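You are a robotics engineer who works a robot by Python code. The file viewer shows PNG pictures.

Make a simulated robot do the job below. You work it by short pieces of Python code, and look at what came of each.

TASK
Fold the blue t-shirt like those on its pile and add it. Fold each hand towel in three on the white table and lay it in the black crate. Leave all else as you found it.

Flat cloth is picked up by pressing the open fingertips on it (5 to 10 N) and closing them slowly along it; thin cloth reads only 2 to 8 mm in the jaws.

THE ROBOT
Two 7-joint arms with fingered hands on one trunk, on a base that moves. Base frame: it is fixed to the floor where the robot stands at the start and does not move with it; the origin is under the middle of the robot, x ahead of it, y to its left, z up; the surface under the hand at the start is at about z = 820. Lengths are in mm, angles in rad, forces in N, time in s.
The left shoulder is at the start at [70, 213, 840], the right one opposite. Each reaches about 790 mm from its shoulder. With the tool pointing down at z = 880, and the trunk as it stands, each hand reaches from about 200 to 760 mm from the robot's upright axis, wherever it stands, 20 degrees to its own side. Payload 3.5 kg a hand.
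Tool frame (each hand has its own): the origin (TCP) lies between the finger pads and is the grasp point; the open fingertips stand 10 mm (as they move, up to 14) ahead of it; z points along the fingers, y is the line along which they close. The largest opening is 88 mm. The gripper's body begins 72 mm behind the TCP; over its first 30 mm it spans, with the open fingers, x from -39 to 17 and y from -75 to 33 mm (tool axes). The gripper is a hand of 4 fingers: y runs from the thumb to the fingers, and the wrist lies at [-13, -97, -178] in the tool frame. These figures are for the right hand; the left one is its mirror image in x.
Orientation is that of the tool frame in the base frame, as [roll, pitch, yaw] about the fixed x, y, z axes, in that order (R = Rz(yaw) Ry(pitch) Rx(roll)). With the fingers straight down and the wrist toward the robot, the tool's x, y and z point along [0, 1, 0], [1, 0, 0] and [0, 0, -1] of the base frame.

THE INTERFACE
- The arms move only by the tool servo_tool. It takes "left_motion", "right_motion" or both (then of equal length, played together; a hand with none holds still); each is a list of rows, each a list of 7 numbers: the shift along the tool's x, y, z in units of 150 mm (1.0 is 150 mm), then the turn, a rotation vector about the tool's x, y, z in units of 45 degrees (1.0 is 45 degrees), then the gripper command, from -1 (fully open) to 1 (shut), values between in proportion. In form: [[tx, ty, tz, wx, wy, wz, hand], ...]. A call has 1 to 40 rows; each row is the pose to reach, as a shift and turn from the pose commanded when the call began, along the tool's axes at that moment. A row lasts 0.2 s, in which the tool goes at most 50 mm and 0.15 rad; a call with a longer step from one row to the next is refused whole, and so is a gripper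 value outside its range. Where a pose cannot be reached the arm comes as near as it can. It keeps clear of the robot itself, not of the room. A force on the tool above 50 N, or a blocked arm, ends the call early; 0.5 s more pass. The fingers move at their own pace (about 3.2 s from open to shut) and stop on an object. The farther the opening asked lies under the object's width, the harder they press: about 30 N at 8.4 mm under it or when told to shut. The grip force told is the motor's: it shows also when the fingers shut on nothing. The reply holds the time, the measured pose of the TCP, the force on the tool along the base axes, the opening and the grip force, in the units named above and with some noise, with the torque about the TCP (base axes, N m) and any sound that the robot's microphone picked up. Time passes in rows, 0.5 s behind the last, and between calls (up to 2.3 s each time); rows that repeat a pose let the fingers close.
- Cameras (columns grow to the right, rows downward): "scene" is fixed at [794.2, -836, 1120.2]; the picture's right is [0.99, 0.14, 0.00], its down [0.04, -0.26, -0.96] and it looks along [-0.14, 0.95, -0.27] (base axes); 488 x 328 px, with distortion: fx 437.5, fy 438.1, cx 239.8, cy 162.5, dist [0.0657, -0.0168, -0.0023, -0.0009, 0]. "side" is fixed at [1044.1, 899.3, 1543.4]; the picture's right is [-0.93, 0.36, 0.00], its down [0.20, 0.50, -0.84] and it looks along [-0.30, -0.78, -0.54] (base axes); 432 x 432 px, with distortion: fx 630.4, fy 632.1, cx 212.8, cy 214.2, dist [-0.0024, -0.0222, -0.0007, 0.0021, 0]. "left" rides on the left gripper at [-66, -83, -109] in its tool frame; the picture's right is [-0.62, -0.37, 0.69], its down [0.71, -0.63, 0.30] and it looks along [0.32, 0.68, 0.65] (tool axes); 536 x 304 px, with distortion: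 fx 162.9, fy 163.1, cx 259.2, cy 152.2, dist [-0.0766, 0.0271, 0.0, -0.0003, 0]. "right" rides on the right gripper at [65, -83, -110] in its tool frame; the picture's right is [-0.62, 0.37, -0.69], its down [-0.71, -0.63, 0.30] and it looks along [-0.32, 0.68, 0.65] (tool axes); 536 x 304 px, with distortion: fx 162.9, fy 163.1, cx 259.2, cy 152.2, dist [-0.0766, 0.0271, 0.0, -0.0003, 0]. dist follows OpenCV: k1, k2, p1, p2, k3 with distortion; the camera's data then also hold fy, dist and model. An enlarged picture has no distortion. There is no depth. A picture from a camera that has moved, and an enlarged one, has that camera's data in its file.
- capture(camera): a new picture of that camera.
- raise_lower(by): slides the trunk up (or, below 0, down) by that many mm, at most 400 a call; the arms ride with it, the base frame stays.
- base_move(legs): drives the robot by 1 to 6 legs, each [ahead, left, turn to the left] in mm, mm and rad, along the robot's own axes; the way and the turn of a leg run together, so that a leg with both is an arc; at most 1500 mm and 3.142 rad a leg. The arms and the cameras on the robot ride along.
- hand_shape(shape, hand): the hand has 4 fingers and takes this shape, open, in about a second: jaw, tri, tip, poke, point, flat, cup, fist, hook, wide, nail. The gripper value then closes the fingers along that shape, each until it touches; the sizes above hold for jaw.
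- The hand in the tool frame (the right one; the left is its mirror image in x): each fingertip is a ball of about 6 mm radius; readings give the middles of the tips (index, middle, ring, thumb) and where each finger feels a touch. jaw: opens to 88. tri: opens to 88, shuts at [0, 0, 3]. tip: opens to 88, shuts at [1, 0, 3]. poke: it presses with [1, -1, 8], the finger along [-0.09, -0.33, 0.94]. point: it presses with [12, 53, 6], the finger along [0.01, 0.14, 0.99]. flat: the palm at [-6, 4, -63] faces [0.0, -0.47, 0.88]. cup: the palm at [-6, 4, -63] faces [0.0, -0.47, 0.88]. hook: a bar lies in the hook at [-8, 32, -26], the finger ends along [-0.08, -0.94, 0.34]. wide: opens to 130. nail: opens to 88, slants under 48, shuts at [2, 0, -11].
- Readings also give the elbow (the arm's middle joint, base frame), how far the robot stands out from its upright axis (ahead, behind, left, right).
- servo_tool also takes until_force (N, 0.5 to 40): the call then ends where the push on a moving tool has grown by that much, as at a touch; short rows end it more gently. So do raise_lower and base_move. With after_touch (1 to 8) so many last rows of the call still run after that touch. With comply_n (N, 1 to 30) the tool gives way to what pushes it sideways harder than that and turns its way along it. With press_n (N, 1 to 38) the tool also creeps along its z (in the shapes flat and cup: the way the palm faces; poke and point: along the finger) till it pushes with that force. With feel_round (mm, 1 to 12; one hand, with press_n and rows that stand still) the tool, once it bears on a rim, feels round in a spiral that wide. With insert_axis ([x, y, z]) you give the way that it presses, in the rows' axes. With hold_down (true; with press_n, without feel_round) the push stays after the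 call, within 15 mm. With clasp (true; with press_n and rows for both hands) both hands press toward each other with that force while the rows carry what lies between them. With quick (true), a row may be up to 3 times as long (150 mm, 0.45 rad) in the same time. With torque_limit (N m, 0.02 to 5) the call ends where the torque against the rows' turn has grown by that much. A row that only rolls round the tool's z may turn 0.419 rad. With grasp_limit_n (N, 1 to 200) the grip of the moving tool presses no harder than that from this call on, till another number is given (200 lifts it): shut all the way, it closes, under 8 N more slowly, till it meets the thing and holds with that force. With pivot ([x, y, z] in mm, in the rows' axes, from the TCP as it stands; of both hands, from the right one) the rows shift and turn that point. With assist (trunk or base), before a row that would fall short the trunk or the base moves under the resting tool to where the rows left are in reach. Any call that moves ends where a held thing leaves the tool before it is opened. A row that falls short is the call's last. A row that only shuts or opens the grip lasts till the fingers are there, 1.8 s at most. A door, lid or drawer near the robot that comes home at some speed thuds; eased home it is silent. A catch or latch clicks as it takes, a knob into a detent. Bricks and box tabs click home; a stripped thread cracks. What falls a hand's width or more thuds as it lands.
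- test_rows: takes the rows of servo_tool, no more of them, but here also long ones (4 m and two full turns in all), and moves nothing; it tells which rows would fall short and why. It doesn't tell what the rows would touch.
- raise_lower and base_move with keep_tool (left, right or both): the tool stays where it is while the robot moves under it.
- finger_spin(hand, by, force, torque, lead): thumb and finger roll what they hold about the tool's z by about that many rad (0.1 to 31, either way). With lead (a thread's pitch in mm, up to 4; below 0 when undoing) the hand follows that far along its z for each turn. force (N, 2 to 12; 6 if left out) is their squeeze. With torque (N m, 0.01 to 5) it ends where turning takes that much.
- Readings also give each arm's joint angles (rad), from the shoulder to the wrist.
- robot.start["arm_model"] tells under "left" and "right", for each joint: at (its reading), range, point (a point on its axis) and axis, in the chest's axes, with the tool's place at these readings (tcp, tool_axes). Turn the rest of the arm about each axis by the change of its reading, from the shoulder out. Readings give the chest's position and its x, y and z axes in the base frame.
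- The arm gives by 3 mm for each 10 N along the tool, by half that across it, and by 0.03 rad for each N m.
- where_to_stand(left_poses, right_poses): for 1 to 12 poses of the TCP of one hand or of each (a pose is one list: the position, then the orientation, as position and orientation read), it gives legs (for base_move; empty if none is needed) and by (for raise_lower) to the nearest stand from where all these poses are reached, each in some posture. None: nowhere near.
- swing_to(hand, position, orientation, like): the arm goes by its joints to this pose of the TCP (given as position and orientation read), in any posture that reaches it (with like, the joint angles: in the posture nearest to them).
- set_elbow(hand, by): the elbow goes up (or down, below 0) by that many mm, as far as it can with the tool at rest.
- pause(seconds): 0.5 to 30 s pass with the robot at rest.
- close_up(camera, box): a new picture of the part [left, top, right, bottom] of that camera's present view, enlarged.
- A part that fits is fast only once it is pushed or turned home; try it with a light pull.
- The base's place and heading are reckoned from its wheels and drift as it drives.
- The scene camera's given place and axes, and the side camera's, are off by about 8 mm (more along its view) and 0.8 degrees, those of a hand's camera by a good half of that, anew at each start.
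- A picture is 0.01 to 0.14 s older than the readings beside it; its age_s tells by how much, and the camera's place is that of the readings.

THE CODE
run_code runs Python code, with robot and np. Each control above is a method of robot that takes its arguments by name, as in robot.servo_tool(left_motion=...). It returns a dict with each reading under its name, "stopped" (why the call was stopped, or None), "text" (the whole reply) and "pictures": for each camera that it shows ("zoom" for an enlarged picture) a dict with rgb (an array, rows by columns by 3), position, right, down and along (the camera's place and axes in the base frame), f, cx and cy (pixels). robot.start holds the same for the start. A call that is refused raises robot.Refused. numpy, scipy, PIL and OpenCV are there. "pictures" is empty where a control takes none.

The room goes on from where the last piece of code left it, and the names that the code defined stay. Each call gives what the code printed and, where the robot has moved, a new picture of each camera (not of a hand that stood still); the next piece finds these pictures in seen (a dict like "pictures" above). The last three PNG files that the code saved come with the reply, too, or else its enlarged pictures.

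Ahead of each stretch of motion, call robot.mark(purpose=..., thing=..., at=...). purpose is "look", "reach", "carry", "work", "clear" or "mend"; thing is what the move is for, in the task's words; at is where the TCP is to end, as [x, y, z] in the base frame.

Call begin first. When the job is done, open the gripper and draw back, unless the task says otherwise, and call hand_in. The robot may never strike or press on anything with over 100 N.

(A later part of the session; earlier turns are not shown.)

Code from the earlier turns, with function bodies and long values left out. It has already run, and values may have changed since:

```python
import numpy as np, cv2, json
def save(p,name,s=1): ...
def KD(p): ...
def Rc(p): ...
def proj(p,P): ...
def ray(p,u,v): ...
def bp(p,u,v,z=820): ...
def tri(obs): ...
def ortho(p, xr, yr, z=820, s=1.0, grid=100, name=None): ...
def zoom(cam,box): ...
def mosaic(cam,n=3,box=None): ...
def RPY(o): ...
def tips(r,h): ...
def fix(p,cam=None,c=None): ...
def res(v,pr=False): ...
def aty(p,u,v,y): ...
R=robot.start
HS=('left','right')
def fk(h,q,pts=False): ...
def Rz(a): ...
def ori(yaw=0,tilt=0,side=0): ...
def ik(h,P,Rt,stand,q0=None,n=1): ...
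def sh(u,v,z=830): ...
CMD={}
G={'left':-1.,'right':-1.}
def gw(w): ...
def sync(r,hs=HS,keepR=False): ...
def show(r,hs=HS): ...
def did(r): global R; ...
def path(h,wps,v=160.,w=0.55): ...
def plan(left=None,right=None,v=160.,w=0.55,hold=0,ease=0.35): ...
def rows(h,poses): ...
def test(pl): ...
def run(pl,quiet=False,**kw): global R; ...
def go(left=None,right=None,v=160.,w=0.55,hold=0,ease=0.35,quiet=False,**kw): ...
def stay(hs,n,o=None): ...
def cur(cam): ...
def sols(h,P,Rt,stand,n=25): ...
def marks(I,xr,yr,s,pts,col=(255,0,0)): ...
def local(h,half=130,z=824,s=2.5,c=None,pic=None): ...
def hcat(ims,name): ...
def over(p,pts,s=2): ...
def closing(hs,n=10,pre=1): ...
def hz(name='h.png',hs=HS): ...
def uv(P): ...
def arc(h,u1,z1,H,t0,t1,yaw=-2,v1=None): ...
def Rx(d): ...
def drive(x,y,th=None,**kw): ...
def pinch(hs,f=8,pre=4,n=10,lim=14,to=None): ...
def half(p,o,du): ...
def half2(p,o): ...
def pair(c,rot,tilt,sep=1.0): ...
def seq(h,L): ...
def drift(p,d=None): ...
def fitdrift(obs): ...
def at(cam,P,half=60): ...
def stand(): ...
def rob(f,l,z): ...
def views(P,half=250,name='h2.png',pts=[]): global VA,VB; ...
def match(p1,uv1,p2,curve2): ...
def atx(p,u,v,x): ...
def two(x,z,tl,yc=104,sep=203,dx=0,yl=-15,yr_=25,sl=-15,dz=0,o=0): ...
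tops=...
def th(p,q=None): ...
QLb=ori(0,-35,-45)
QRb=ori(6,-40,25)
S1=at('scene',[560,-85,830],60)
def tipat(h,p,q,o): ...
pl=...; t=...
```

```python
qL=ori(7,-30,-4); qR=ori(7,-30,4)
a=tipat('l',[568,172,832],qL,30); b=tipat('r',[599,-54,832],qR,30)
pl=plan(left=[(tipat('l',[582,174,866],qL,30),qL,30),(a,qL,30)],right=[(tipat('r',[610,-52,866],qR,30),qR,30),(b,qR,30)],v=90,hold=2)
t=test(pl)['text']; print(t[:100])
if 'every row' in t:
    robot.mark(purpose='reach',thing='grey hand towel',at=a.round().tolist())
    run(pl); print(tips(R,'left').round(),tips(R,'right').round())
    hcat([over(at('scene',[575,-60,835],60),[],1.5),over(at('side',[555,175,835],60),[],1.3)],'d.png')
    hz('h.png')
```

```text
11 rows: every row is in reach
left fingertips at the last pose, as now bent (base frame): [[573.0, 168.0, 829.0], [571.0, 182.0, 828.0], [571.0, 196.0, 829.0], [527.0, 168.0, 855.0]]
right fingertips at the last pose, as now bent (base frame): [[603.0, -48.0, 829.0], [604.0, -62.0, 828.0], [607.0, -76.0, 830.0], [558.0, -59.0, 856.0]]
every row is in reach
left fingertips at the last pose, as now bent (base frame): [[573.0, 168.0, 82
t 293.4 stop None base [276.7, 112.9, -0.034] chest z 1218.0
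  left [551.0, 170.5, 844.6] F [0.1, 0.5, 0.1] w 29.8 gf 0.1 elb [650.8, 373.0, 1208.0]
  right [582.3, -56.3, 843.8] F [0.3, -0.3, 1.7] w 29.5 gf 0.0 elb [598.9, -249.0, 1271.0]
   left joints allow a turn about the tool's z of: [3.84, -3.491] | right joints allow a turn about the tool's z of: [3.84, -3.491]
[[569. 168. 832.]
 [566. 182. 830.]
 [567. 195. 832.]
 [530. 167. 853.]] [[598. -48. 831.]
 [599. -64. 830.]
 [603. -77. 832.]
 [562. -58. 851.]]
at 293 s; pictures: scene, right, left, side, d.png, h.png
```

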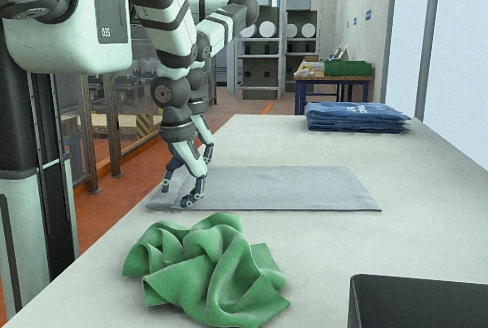

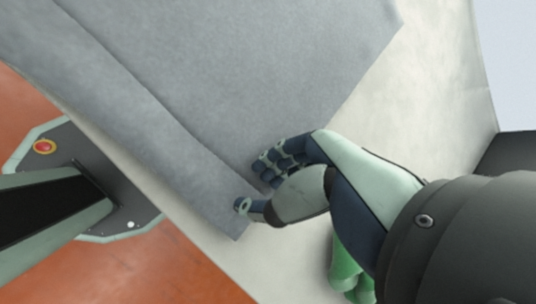

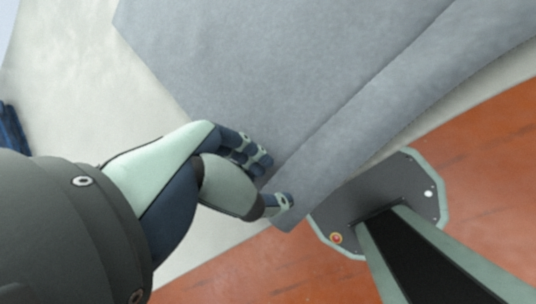

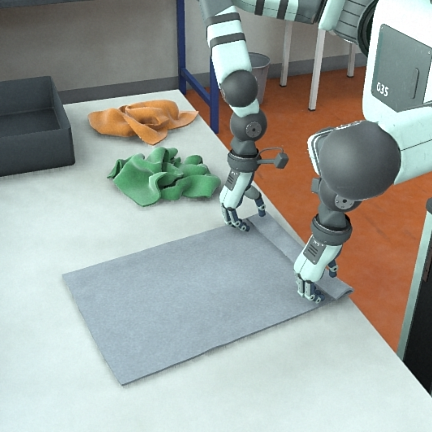

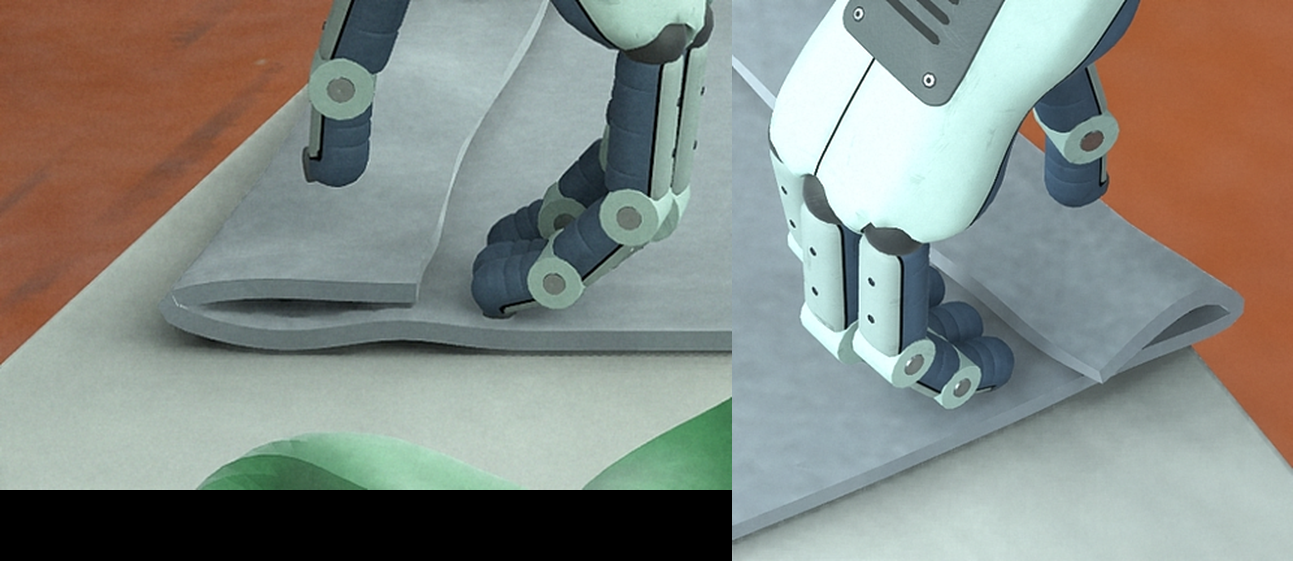

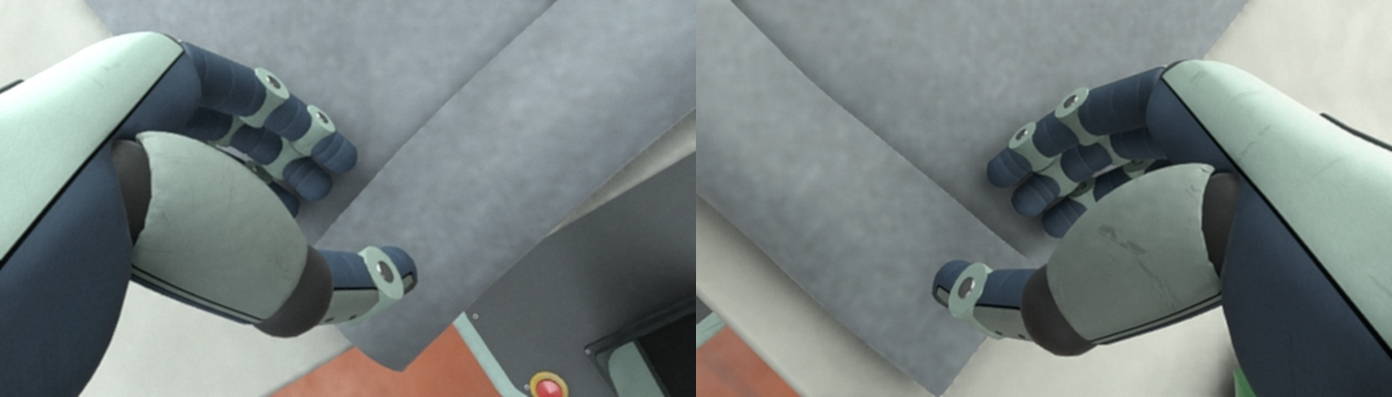

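```python
u=np.array([np.cos(np.radians(7)),np.sin(np.radians(7)),0]); ez=np.array([0,0,1.])
pl=plan(left=[(a-7*u-2*ez,qL,30),(a-16*u-2*ez,qL,30),(a-26*u+2*ez,qL,30)],right=[(b-7*u-1.5*ez,qR,30),(b-16*u-1.5*ez,qR,30),(b-26*u+2.5*ez,qR,30)],v=25)
robot.mark(purpose='reach',thing='grey hand towel',at=(a-26*u).round().tolist())
run(pl); print(tips(R,'left').round(),tips(R,'right').round())
hcat([over(at('scene',[565,-60,835],60),[],1.5),over(at('side',[545,175,835],60),[],1.3)],'c.png')
hz('h.png')
```

```text
t 294.9 stop None base [276.7, 112.9, -0.034] chest z 1216.1
  left [525.4, 167.1, 846.8] F [0.0, 0.4, -0.2] w 29.8 gf 0.1 elb [654.1, 350.0, 1206.0]
  right [556.1, -59.2, 846.7] F [0.1, -0.4, 1.1] w 30.0 gf 0.0 elb [596.1, -254.0, 1268.9]
   left joints allow a turn about the tool's z of: [3.665, -3.316] | right joints allow a turn about the tool's z of: [3.84, -3.491]
[[543. 164. 834.]
 [540. 178. 832.]
 [541. 192. 834.]
 [505. 164. 856.]] [[572. -51. 834.]
 [573. -67. 833.]
 [577. -80. 835.]
 [536. -61. 854.]]
at 295 s; pictures: scene, right, left, side, c.png, h.png
```

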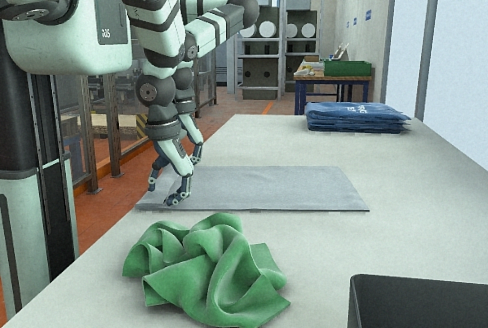

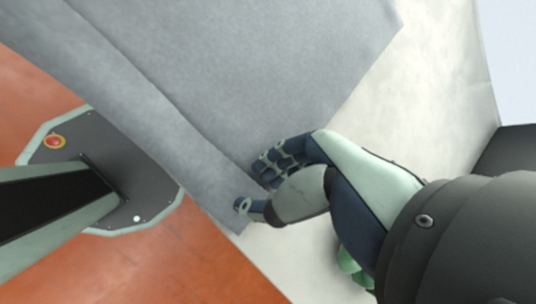

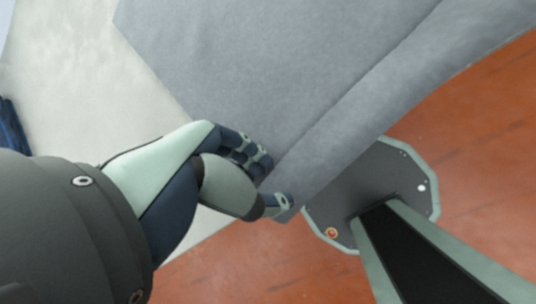

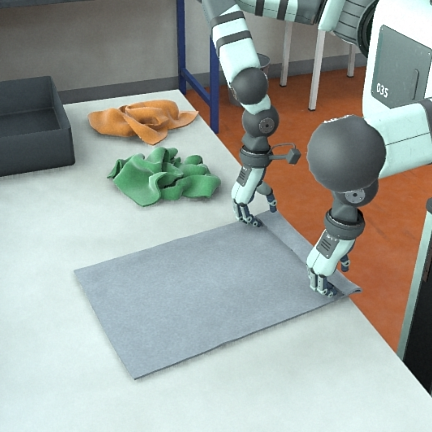

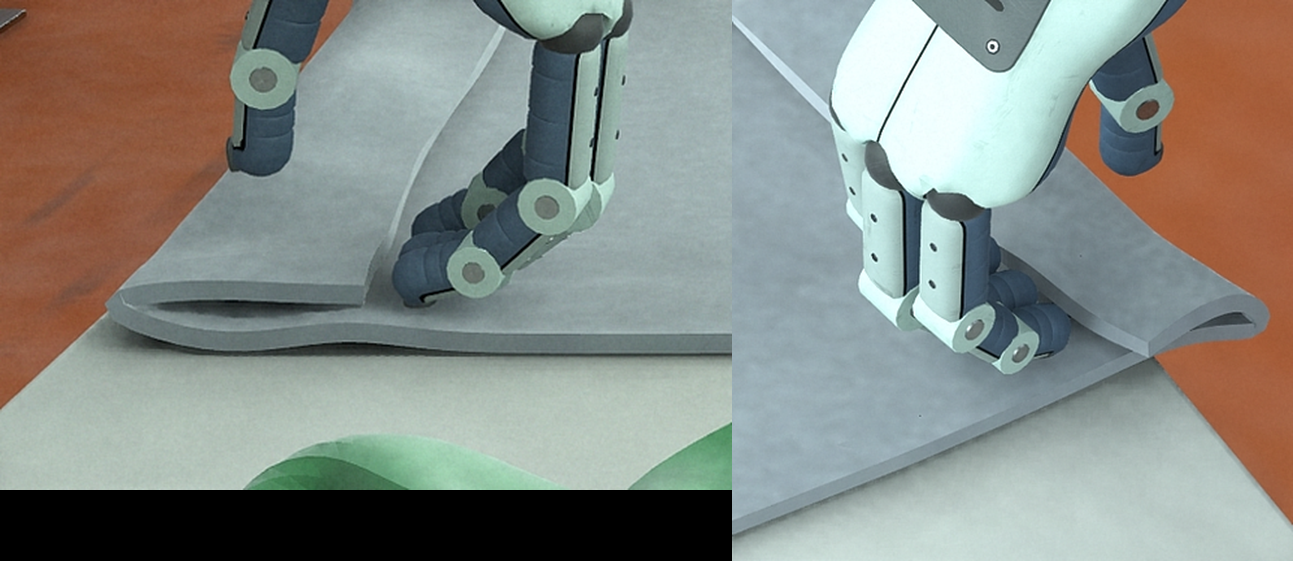

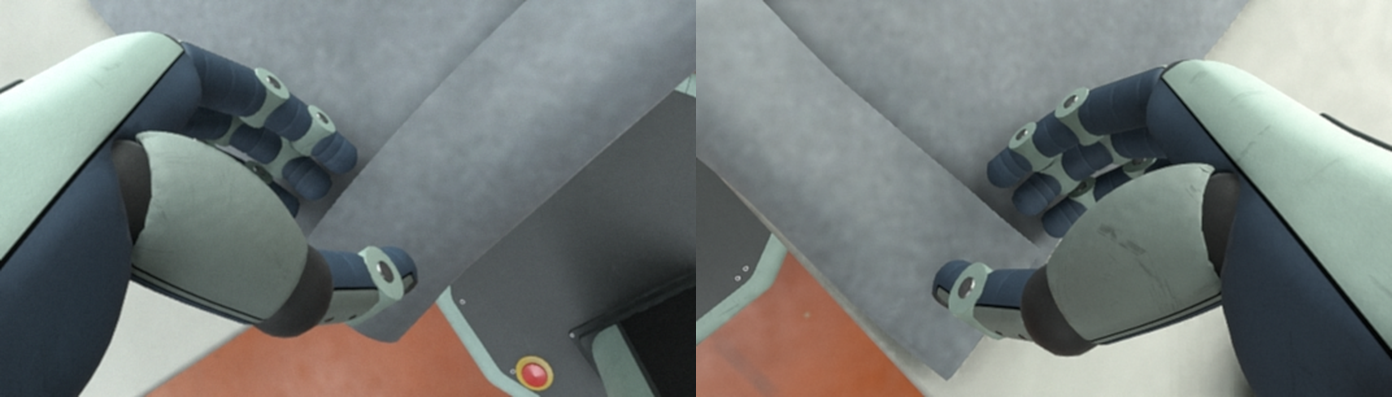

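```python
a0=CMD['left'][0].copy(); b0=CMD['right'][0].copy(); print(a0,b0)
pl=plan(left=[(a0-8*u-1.5*ez,qL,30),(a0-24*u+3*ez,qL,30)],right=[(b0-8*u-1.5*ez,qR,30),(b0-24*u+4*ez,qR,30)],v=25)
t=test(pl)['text']; print(t[:300])
if 'every row' in t:
    robot.mark(purpose='mend',thing='grey hand towel',at=(a0-24*u).round().tolist())
    run(pl); print(tips(R,'left').round(),tips(R,'right').round())
    hcat([over(at('scene',[545,-60,835],70),[],1.5),over(at('side',[525,175,835],70),[],1.3)],'d.png')
    hz('h.png')
```

```text
[525.173 166.952 847.342] [556.224 -59.463 847.842]
6 rows: every row is in reach
left fingertips at the last pose, as now bent (base frame): [[519.0, 162.0, 836.0], [517.0, 176.0, 836.0], [517.0, 190.0, 837.0], [481.0, 162.0, 858.0]]
right fingertips at the last pose, as now bent (base frame): [[549.0, -55.0, 838.0], [550.0, -70.0, 837.0], [554.0, -83.0, 838.0], [512.0, -64.0, 859.0]]
every row is in reach
left fingertips at the last pose, as now bent (base frame): [[519.0, 162.0, 836.0], [517.0, 176.0, 836.0], [517.0, 190.0, 837.0], [481.0, 162.0, 858.0]]
right fingertips at the last pose, as now bent (base frame): [[549.0, -55.0, 838.0], [550.0, -70.0, 837.0], [554.0, -83.0, 83
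t 296.5 stop None base [276.7, 112.9, -0.034] chest z 1216.6
  left [502.1, 164.5, 849.7] F [0.0, 0.3, -0.2] w 29.9 gf 0.0 elb [655.0, 317.0, 1215.1]
  right [532.5, -62.1, 850.5] F [0.3, -0.3, 1.0] w 29.8 gf 0.1 elb [596.1, -255.0, 1269.1]
   left joints allow a turn about the tool's z of: [0.349, -3.142] | right joints allow a turn about the tool's z of: [3.665, -3.316]
[[520. 162. 837.]
 [517. 176. 835.]
 [518. 189. 837.]
 [481. 161. 858.]] [[548. -54. 838.]
 [550. -69. 837.]
 [554. -83. 838.]
 [512. -64. 858.]]
at 297 s; pictures: scene, right, left, side, d.png, h.png
```

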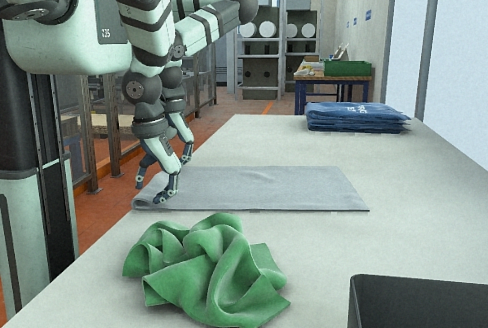

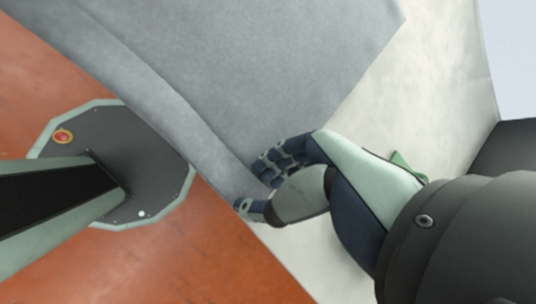

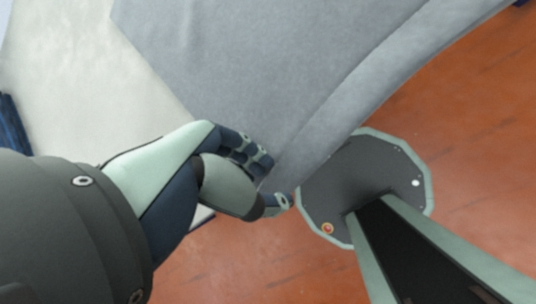

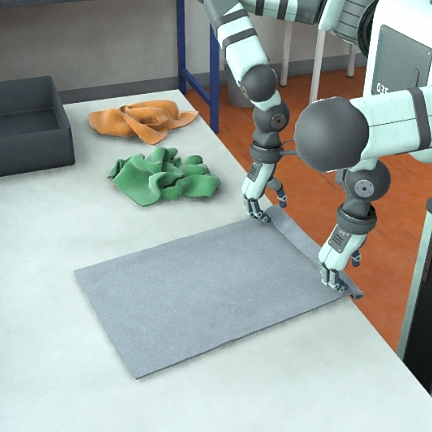

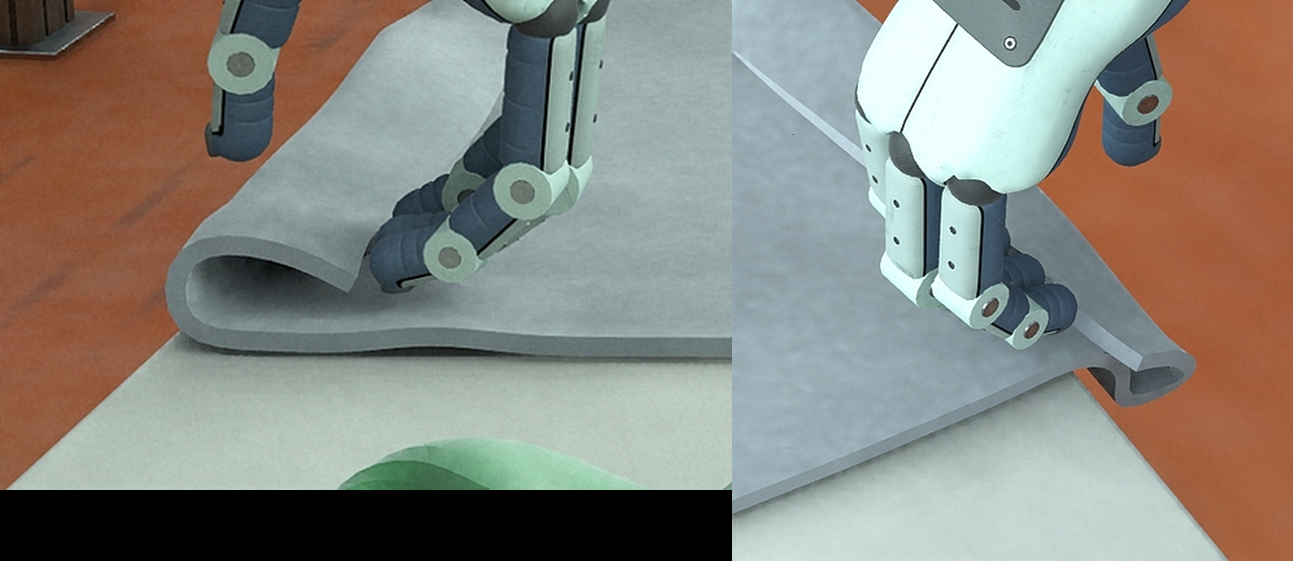

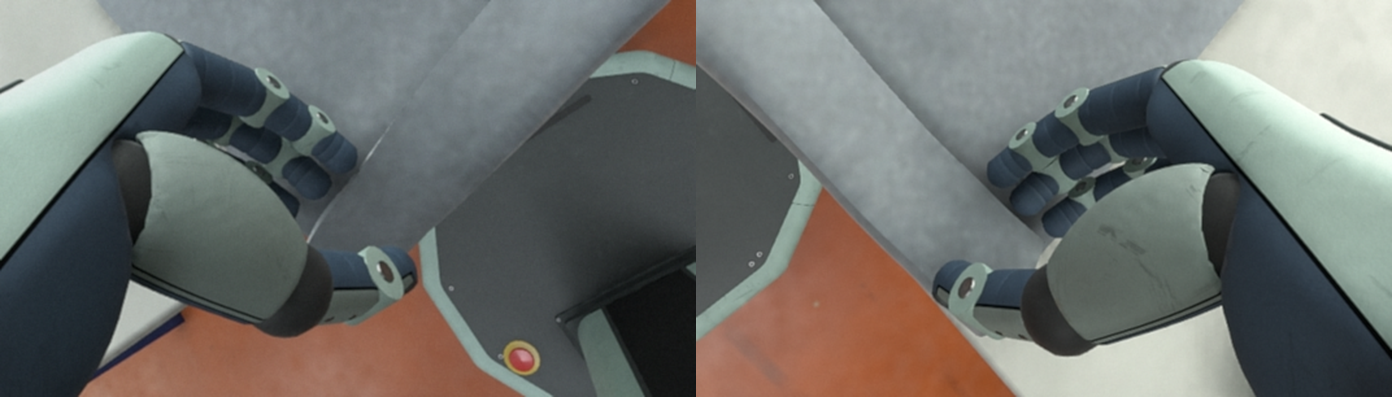

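```python
for tl in (-42,-52,-60):
    qL2=ori(7,tl,-4); qR2=ori(7,tl,4)
    pl=plan(left=[(tipat('l',[472,156,838],qL2,30),qL2,30)],right=[(tipat('r',[478,-66,846],qR2,30),qR2,30)],v=50)
    t=test(pl)['text']; print(tl,t[:420].replace('\n',' | '),'\n')
```

```text
7 rows: right hand would fall short: row 6, 7 (row 6: joint 4 at its end (1 is at the shoulder); short by 11.0 mm and 0.017 rad; the last pose is in reach with the trunk moved by 50.0 mm; with assist the robot looks for a place from which the rows are in reach)
left fingertips at the last pose, as now bent (base frame): [[473.0, 152.0, 837.0], [471.0, 166.0, 837.0], [471.0, 180.0, 837.0], [440.0, 153.0, 866.0]]
right fingertips at the last pose, as now bent (base frame): [[478.0, -61.0, 845.0], [479.0, -75.0, 844.0], [482.0, -88.0, 845.0], [446.0, -70.0, 874.0]]
-42 right hand would fall short: row 6, 7 (row 6: joint 4 at its end (1 is at the shoulder); short by 11.0 mm and 0.017 rad; the last pose is in reach with the trunk moved by 50.0 mm; with assist the robot looks for a place from which the rows are in reach) | left fingertips at the last pose, as now bent (base frame): [[473.0, 152.0, 837.0], [471.0, 166.0, 837.0], [471.0, 180.0, 837.0], [440.0, 153.0, 866.0]] | right fingert 

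7 rows: every row is in reach
left fingertips at the last pose, as now bent (base frame): [[473.0, 152.0, 837.0], [471.0, 166.0, 837.0], [471.0, 180.0, 837.0], [446.0, 154.0, 871.0]]
right fingertips at the last pose, as now bent (base frame): [[478.0, -61.0, 845.0], [479.0, -75.0, 844.0], [483.0, -88.0, 845.0], [452.0, -69.0, 879.0]]
-52 every row is in reach | left fingertips at the last pose, as now bent (base frame): [[473.0, 152.0, 837.0], [471.0, 166.0, 837.0], [471.0, 180.0, 837.0], [446.0, 154.0, 871.0]] | right fingertips at the last pose, as now bent (base frame): [[478.0, -61.0, 845.0], [479.0, -75.0, 844.0], [483.0, -88.0, 845.0], [452.0, -69.0, 879.0]] 

7 rows: every row is in reach
left fingertips at the last pose, as now bent (base frame): [[473.0, 152.0, 837.0], [471.0, 166.0, 837.0], [471.0, 180.0, 837.0], [451.0, 154.0, 874.0]]
right fingertips at the last pose, as now bent (base frame): [[478.0, -61.0, 845.0], [479.0, -75.0, 845.0], [483.0, -88.0, 845.0], [457.0, -68.0, 882.0]]
-60 every row is in reach | left fingertips at the last pose, as now bent (base frame): [[473.0, 152.0, 837.0], [471.0, 166.0, 837.0], [471.0, 180.0, 837.0], [451.0, 154.0, 874.0]] | right fingertips at the last pose, as now bent (base frame): [[478.0, -61.0, 845.0], [479.0, -75.0, 845.0], [483.0, -88.0, 845.0], [457.0, -68.0, 882.0]]
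at 297 s; pictures: scene, side
```

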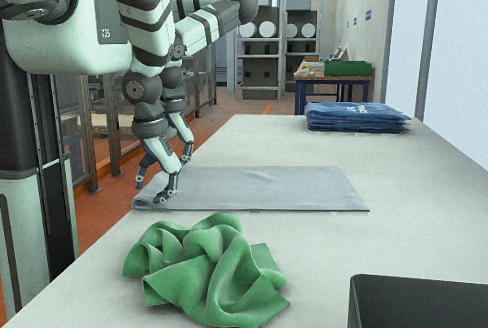

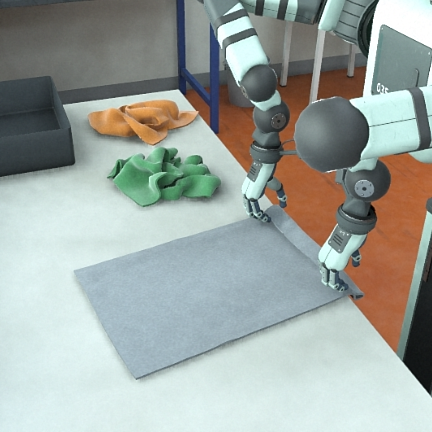

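```python
qL1=ori(7,-40,-4); qR1=ori(7,-40,4); qL2=ori(7,-50,-4); qR2=ori(7,-52,4)
pl=plan(left=[(tipat('l',[497,160,833],qL1,30),qL1,30),(tipat('l',[470,156,832],qL2,30),qL2,30)],right=[(tipat('r',[515,-62,843],qR1,30),qR1,30),(tipat('r',[480,-66,846],qR2,30),qR2,30)],v=50)
t=test(pl)['text']; print(t[:100])
if 'every row' in t:
    robot.mark(purpose='mend',thing='grey hand towel',at=pl['left'][-1][0].round().tolist())
    run(pl); print(tips(R,'left').round(),tips(R,'right').round())
    hcat([over(at('scene',[505,-60,825],100),[],1.5),over(at('side',[495,90,825],160),[],1.3)],'c.png')
```

```text
7 rows: every row is in reach
left fingertips at the last pose, as now bent (base frame): [[471.0, 152.0, 831.0], [469.0, 166.0, 831.0], [469.0, 180.0, 831.0], [443.0, 153.0, 864.0]]
right fingertips at the last pose, as now bent (base frame): [[480.0, -61.0, 845.0], [481.0, -75.0, 844.0], [485.0, -88.0, 845.0], [454.0, -69.0, 879.0]]
every row is in reach
left fingertips at the last pose, as now bent (base frame): [[471.0, 152.0, 83
t 298.3 stop None base [276.7, 112.9, -0.034] chest z 1216.2
  left [459.0, 155.6, 849.4] F [-0.2, 0.6, 0.0] w 29.5 gf 0.0 elb [649.9, 370.9, 1189.0]
  right [469.4, -67.3, 863.8] F [0.3, -0.5, 1.5] w 29.8 gf 0.2 elb [601.9, -243.0, 1272.0]
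   left joints allow a turn about the tool's z of: [3.84, -3.316] | right joints allow a turn about the tool's z of: [3.84, -3.491]
[[471. 152. 832.]
 [468. 166. 830.]
 [469. 180. 831.]
 [442. 153. 865.]] [[479. -60. 845.]
 [480. -75. 845.]
 [485. -89. 846.]
 [454. -69. 878.]]
at 298 s; pictures: scene, right, left, side, c.png
```

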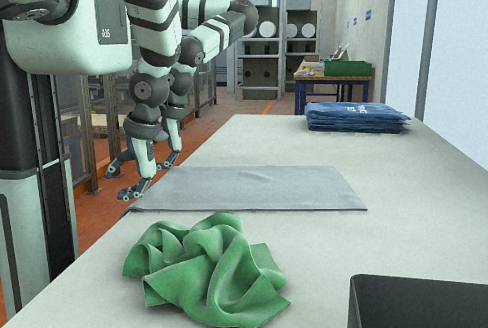

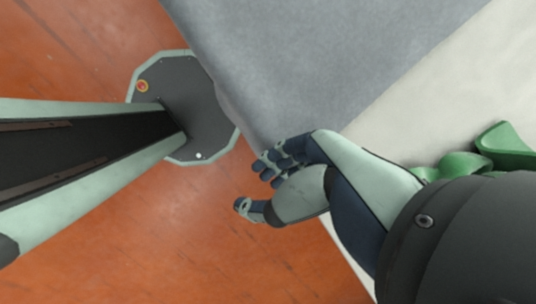

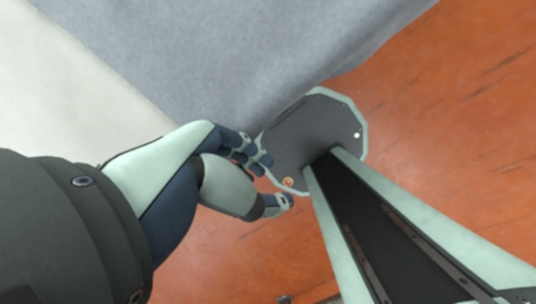

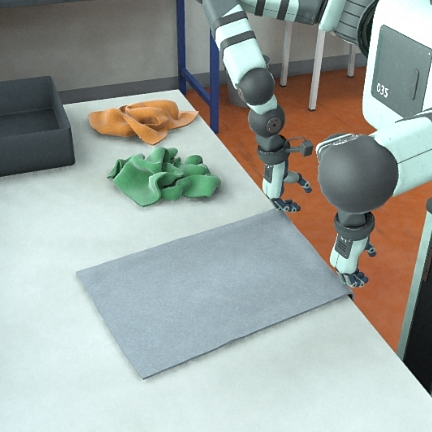

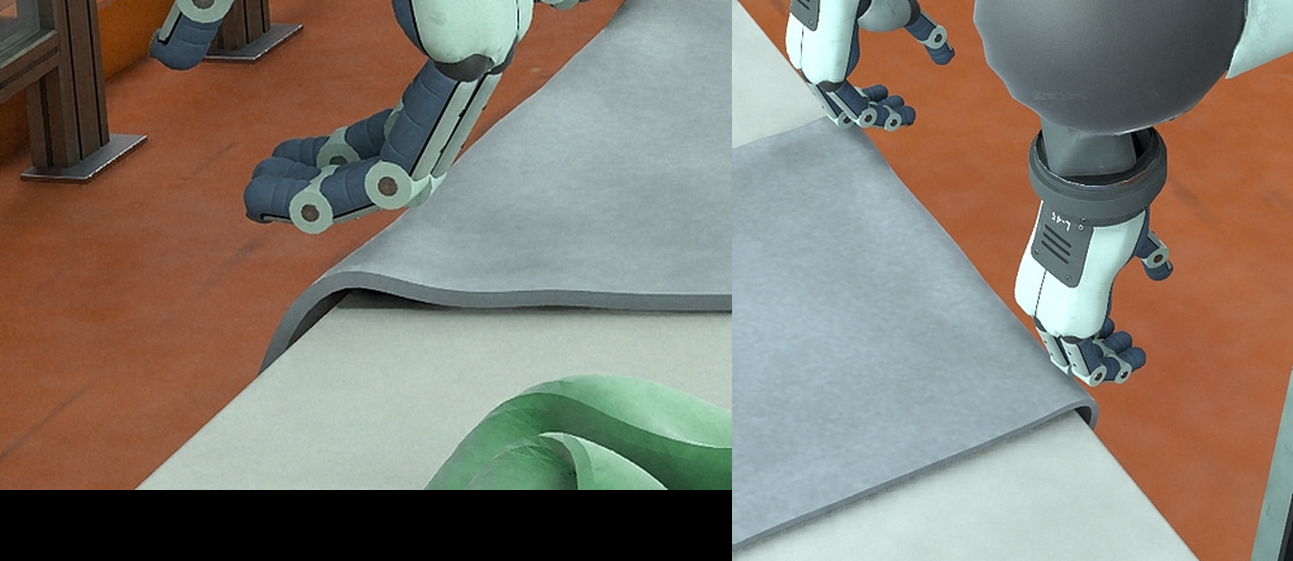

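```python
tops((470,1030),(-160,320),z=825,s=1.3)
A=at('side',[915,250,825],40); B=at('side',[950,-43,825],40)
hcat([over(A,[[915,250,825]],1.0),over(B,[[950,-43,825]],1.0)],'c.png')
```

```text
at 300 s; pictures: o.png, c.png
```

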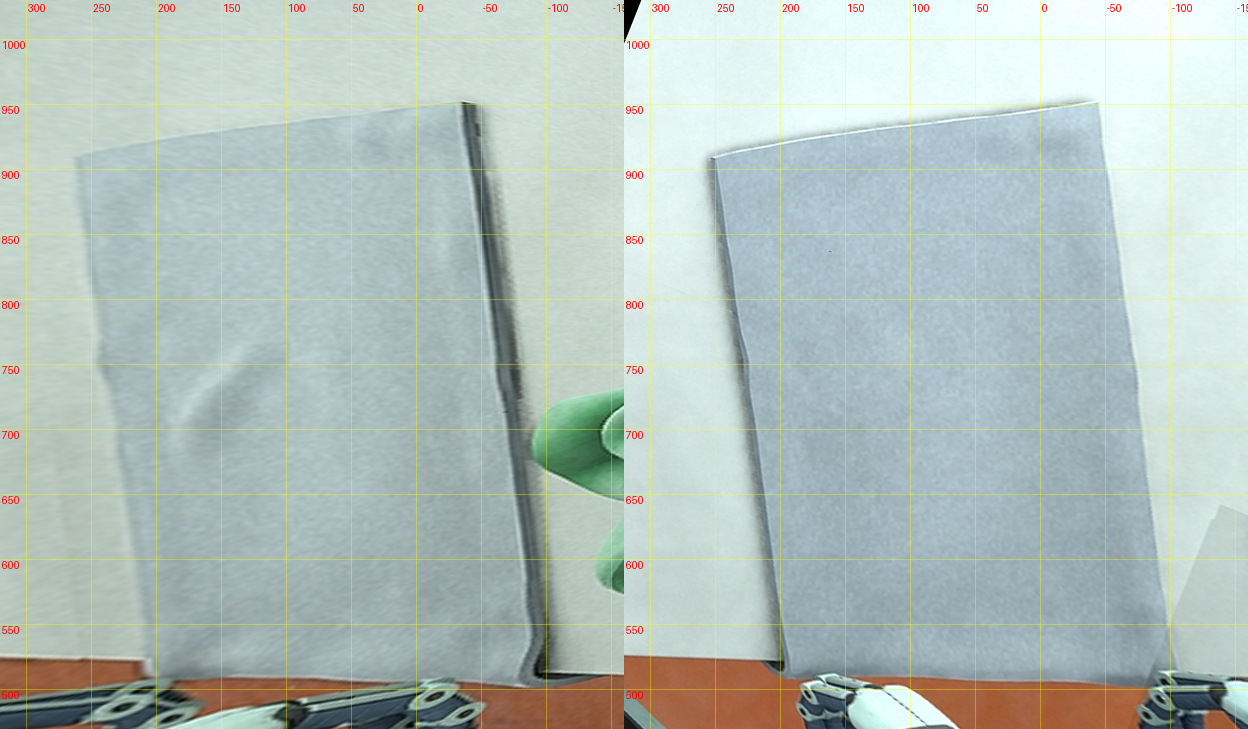

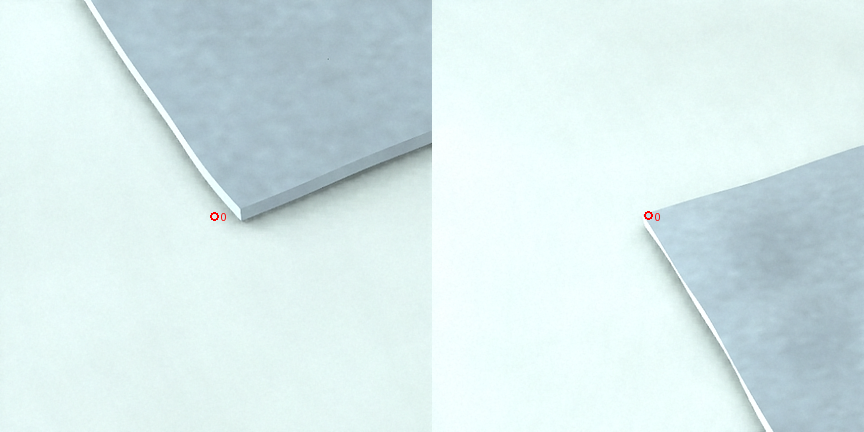

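```python
an=np.radians(7.6); u=np.array([np.cos(an),np.sin(an),0]); v=np.array([-np.sin(an),np.cos(an),0])
PL=np.array([911,250,838.])-27*u-31*v; PR=np.array([951,-44,838.])-27*u+31*v
qL=ori(7.6,0,-3); qR=ori(7.6,0,3)
pl=plan(left=[([490,158,885],ori(7,-42,-4),44),([700,190,900],ori(7,-15,-4),44),(PL+[-8,0,30],qL,44),(PL,qL,44)],
        right=[([500,-62,892],ori(7,-44,4),44),([720,-40,900],ori(7,-15,4),44),(PR+[-8,0,30],qR,44),(PR,qR,44)],v=190)
t=test(pl)['text']; print(t[:100],PL,PR)
if 'every row' in t:
    robot.mark(purpose='reach',thing='grey hand towel',at=PL.round().tolist())
    run(pl)
    hcat([local('left',70,824),local('right',70,824)],'l.png')
```

```text
16 rows: every row is in reach
left fingertips at the last pose, as now bent (base frame): [[910.0, 214.0, 835.0], [908.0, 228.0, 834.0], [908.0, 242.0, 836.0], [867.0, 213.0, 835.0]]
right fingertips at the last pose, as now bent (base frame): [[941.0, -9.0, 834.0], [942.0, -23.0, 834.0], [945.0, -37.0, 836.0], [899.0, -20.0, 834.0]]
every row is in reach
left fingertips at the last pose, as now bent (base frame): [[910.0, 214.0, 83 [888.337 215.701 838.   ] [920.137 -16.843 838.   ]
t 304.2 stop None base [276.7, 112.9, -0.034] chest z 1215.7
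  left [889.0, 216.3, 836.7] F [-0.2, 0.1, 0.5] w 43.1 gf 0.0 elb [650.0, 378.9, 1210.9]
  right [921.0, -17.0, 836.4] F [0.1, 0.4, 0.5] w 43.1 gf 0.1 elb [635.8, -161.1, 1211.0]
   left joints allow a turn about the tool's z of: [1.745, -0.873] | right joints allow a turn about the tool's z of: [0.873, -1.047]
at 304 s; pictures: scene, right, left, side, l.png
```

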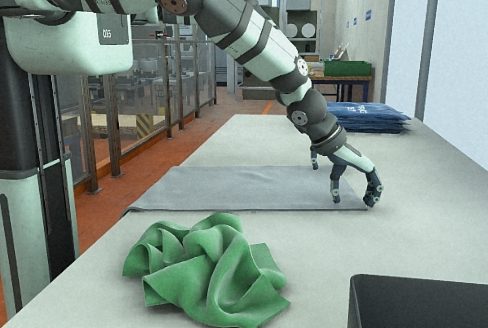

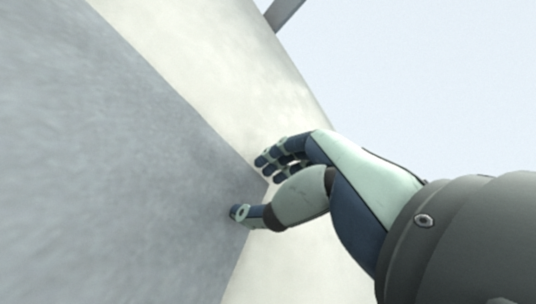

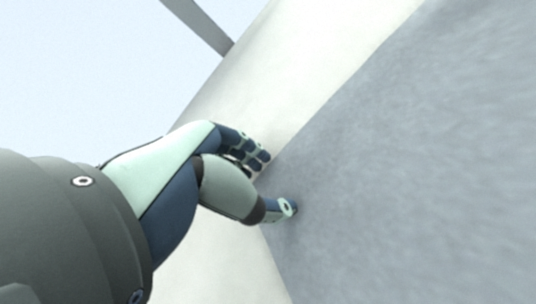

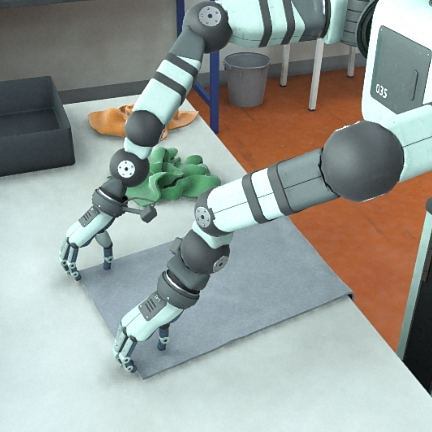

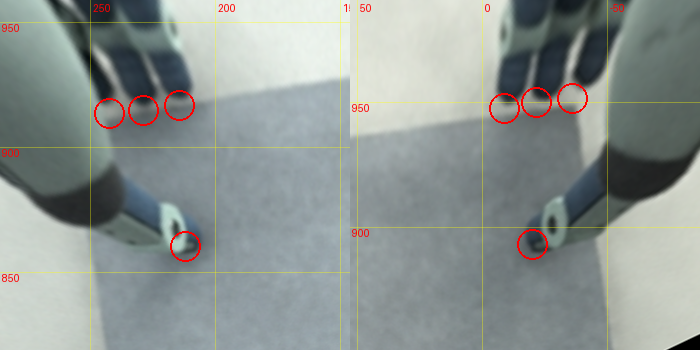

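```python
robot.mark(purpose='reach',thing='grey hand towel',at=(PL-4*u).round().tolist())
pl={h:[(CMD[h][0]-4*u,CMD[h][1],G[h])]*4 for h in HS}
r=run(pl,quiet=True,press_n=7)
if min(r[h+'_wrist_force'][2] for h in HS)<4: r=run(stay(HS,3),quiet=True,press_n=7)
print([(r[h+'_position'],r[h+'_wrist_force']) for h in HS])
r=run(closing(HS,10,pre=0),press_n=7,grasp_limit_n=14); print([r[h+'_fingertips'] for h in HS])
hcat([over(at('scene',[920,-30,835],60),[],1.4),over(at('side',[885,225,835],60),[],1.2)],'c.png')
```

```text
[([885.3, 215.3, 833.4], [0.2, 0.5, 6.9]), ([917.8, -17.4, 831.4], [-0.2, 0.4, 6.2])]
t 310.8 stop None base [276.7, 112.9, -0.034] chest z 1215.7
  left [884.0, 214.7, 831.9] F [-1.8, -0.2, 8.1] w 10.3 gf 14.1 elb [650.0, 377.2, 1206.9]
  right [916.8, -16.7, 829.5] F [-1.0, 1.2, 7.0] w 8.8 gf 14.4 elb [636.0, -160.2, 1205.1]
   left joints allow a turn about the tool's z of: [1.745, -0.873] | right joints allow a turn about the tool's z of: [0.873, -1.047]
[[[-4.6, 9.6, 2.8], [9.4, 10.7, 2.0], [23.1, 6.2, -0.4], [-0.6, -4.5, 0.3]], [[4.9, 8.6, 2.6], [-9.2, 9.3, 3.5], [-22.9, 4.0, -1.0], [0.1, -5.0, -0.2]]]
at 311 s; pictures: scene, right, left, side, c.png
```

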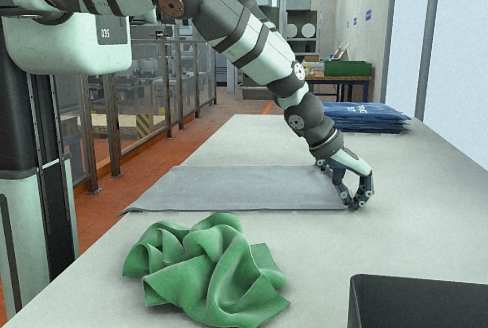

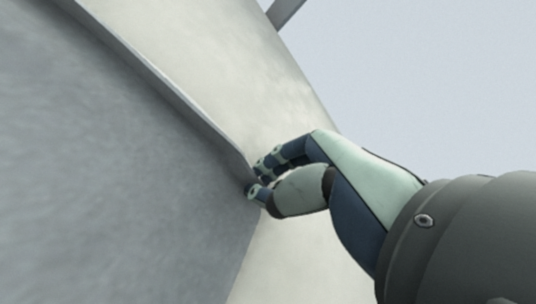

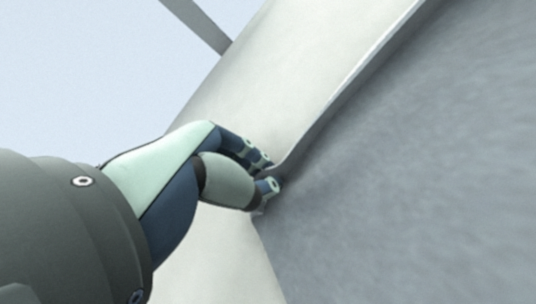

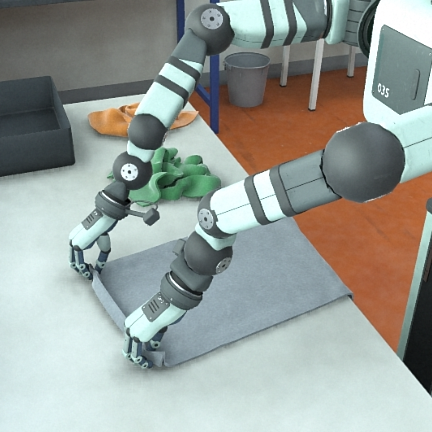

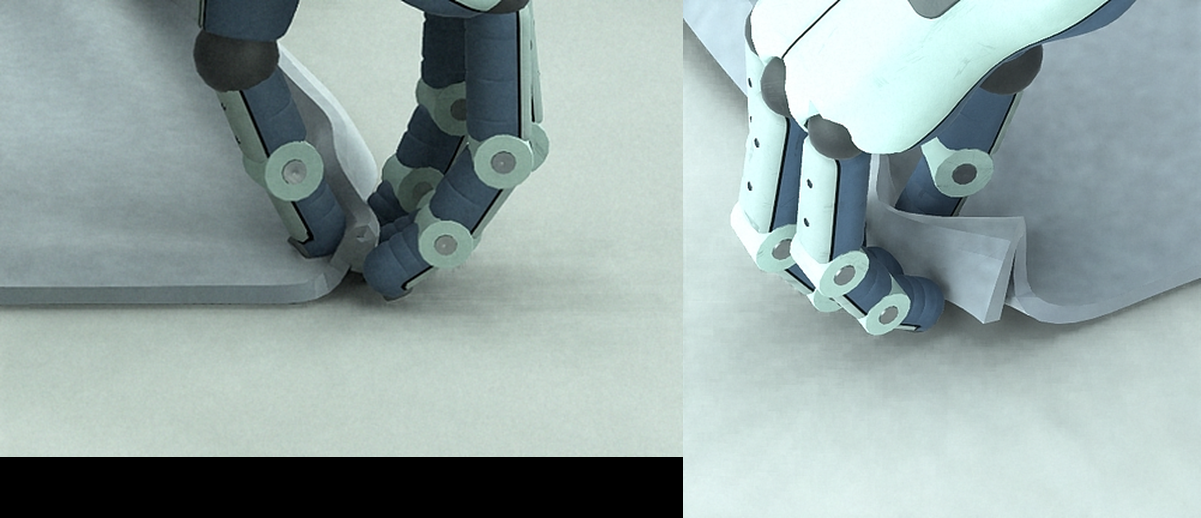

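```python
print(CMD['left'][0],CMD['right'][0], np.linalg.norm(CMD['left'][0]-CMD['right'][0]))
pl=plan(left=[([892,214,848],ori(7,4,-3),0),([998,186,850],ori(-2,22,-3),0)],right=[([923,-18,847],ori(7,4,3),0),([1008,-49,848],ori(-2,22,3),0)],v=100)
t=test(pl)['text']; print(t[:330])
if 'every row' in t:
    robot.mark(purpose='work',thing='grey hand towel',at=[998,186,850])
    run(pl)
    tops((470,1070),(-160,300),z=825,s=1.1)
```

```text
[884.   214.7  829.47] [916.8 -16.7 827.4] 233.72223877928258
7 rows: every row is in reach
left fingertips at the last pose, as now bent (base frame): [[1009.0, 182.0, 850.0], [1010.0, 195.0, 851.0], [1006.0, 210.0, 850.0], [994.0, 186.0, 847.0]]
right fingertips at the last pose, as now bent (base frame): [[1017.0, -44.0, 847.0], [1017.0, -58.0, 846.0], [1012.0, -72.0, 847.0], [1003.0, -49.0, 844.0]]
every row is in reach
left fingertips at the last pose, as now bent (base frame): [[1009.0, 182.0, 850.0], [1010.0, 195.0, 851.0], [1006.0, 210.0, 850.0], [994.0, 186.0, 847.0]]
right fingertips at the last pose, as now bent (base frame): [[1017.0, -44.0, 847.0], [1017.0, -58.0, 846.0], [1012.0, -72.0, 847.0], [1003.0, -49.0, 84
t 312.9 stop None base [276.7, 112.9, -0.034] chest z 1215.8
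  left [999.4, 186.4, 848.6] F [-0.1, -0.4, 0.0] w 4.8 gf 13.8 elb [651.9, 331.2, 1172.9]
  right [1008.5, -49.0, 845.4] F [-0.2, 1.0, -0.4] w 8.4 gf 13.9 elb [634.0, -146.1, 1163.0]
   left joints allow a turn about the tool's z of: [1.047, -0.873] | right joints allow a turn about the tool's z of: [0.698, -0.698]
at 313 s; pictures: scene, right, left, side, o.png
```

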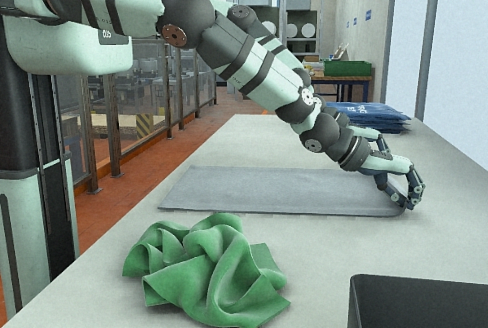

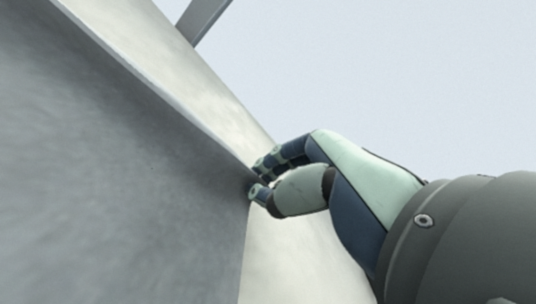

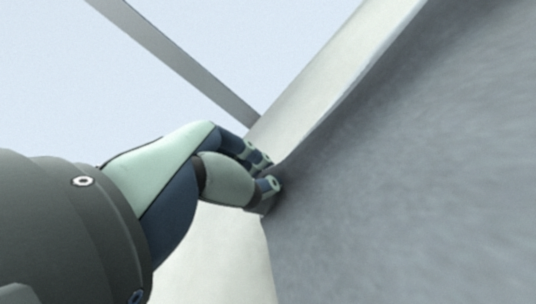

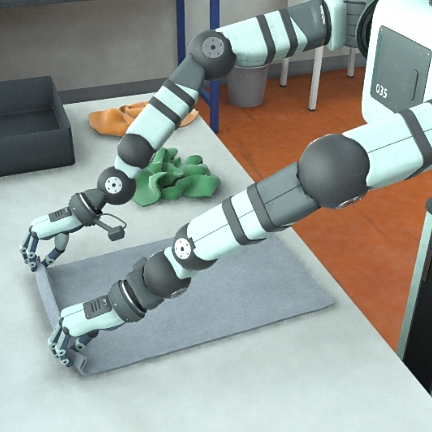

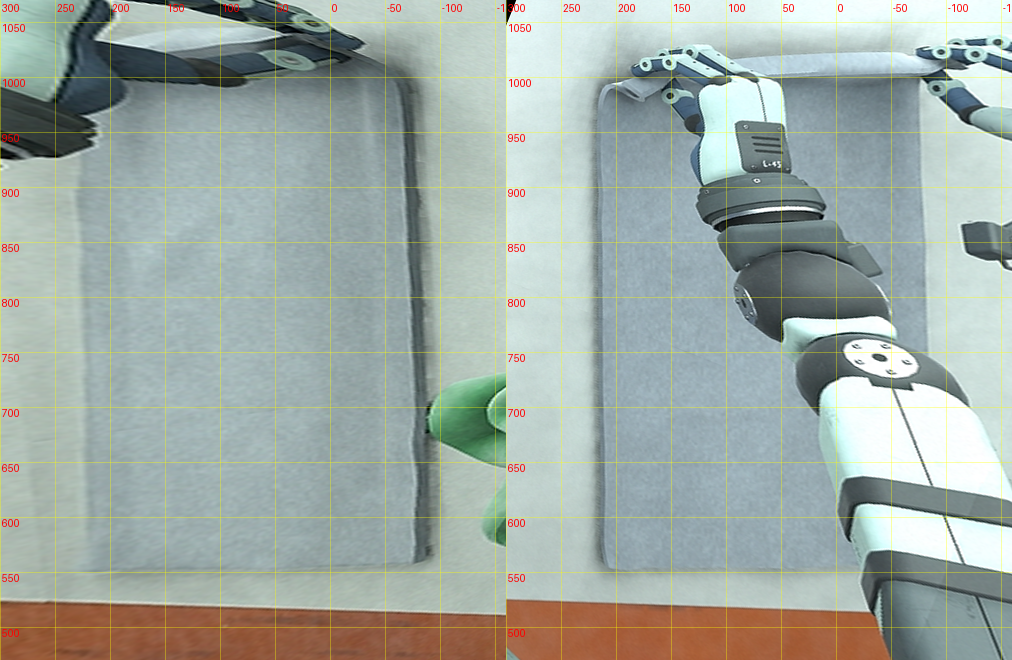

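```python
def both(x,z,tl,dy=0,o=0,yl=186,yr=-49,dx=7,yaw=0):
    return ([x,yl+dy,z],ori(yaw,tl,-3),o),([x+dx,yr+dy,z-2],ori(yaw,tl,3),o)
W=[both(982,885,24,0),both(935,926,27,-1),both(875,940,30,-2),both(822,915,35,-3),both(795,866,40,-4)]
pl=plan(left=[w[0] for w in W],right=[w[1] for w in W],v=120)
t=test(pl)['text']; print(t[:330])
if 'every row' in t:
    robot.mark(purpose='work',thing='grey hand towel',at=[795,182,866])
    run(pl)
    hcat([over(at('scene',[830,-30,850],110),[],1.5),over(at('side',[830,130,850],130),[],1.4)],'c.png')
    tops((470,1000),(-160,300),z=830,s=1.1)
```

```text
12 rows: every row is in reach
left fingertips at the last pose, as now bent (base frame): [[805.0, 178.0, 868.0], [805.0, 192.0, 868.0], [799.0, 206.0, 866.0], [793.0, 182.0, 862.0]]
right fingertips at the last pose, as now bent (base frame): [[810.0, -47.0, 865.0], [811.0, -62.0, 865.0], [806.0, -76.0, 864.0], [798.0, -54.0, 858.0]]
every row is in reach
left fingertips at the last pose, as now bent (base frame): [[805.0, 178.0, 868.0], [805.0, 192.0, 868.0], [799.0, 206.0, 866.0], [793.0, 182.0, 862.0]]
right fingertips at the last pose, as now bent (base frame): [[810.0, -47.0, 865.0], [811.0, -62.0, 865.0], [806.0, -76.0, 864.0], [798.0, -54.0, 858.0]]
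t 315.7 stop None base [276.7, 112.9, -0.034] chest z 1216.3
  left [796.2, 182.6, 864.5] F [0.1, -0.2, -0.2] w 4.1 gf 14.4 elb [653.9, 340.1, 1194.0]
  right [802.3, -53.6, 861.4] F [0.1, 1.3, -0.7] w 8.3 gf 14.1 elb [641.0, -84.1, 1209.9]
   left joints allow a turn about the tool's z of: [0.524, -1.745] | right joints allow a turn about the tool's z of: [2.793, -0.175]
at 316 s; pictures: scene, right, left, side, c.png, o.png
```

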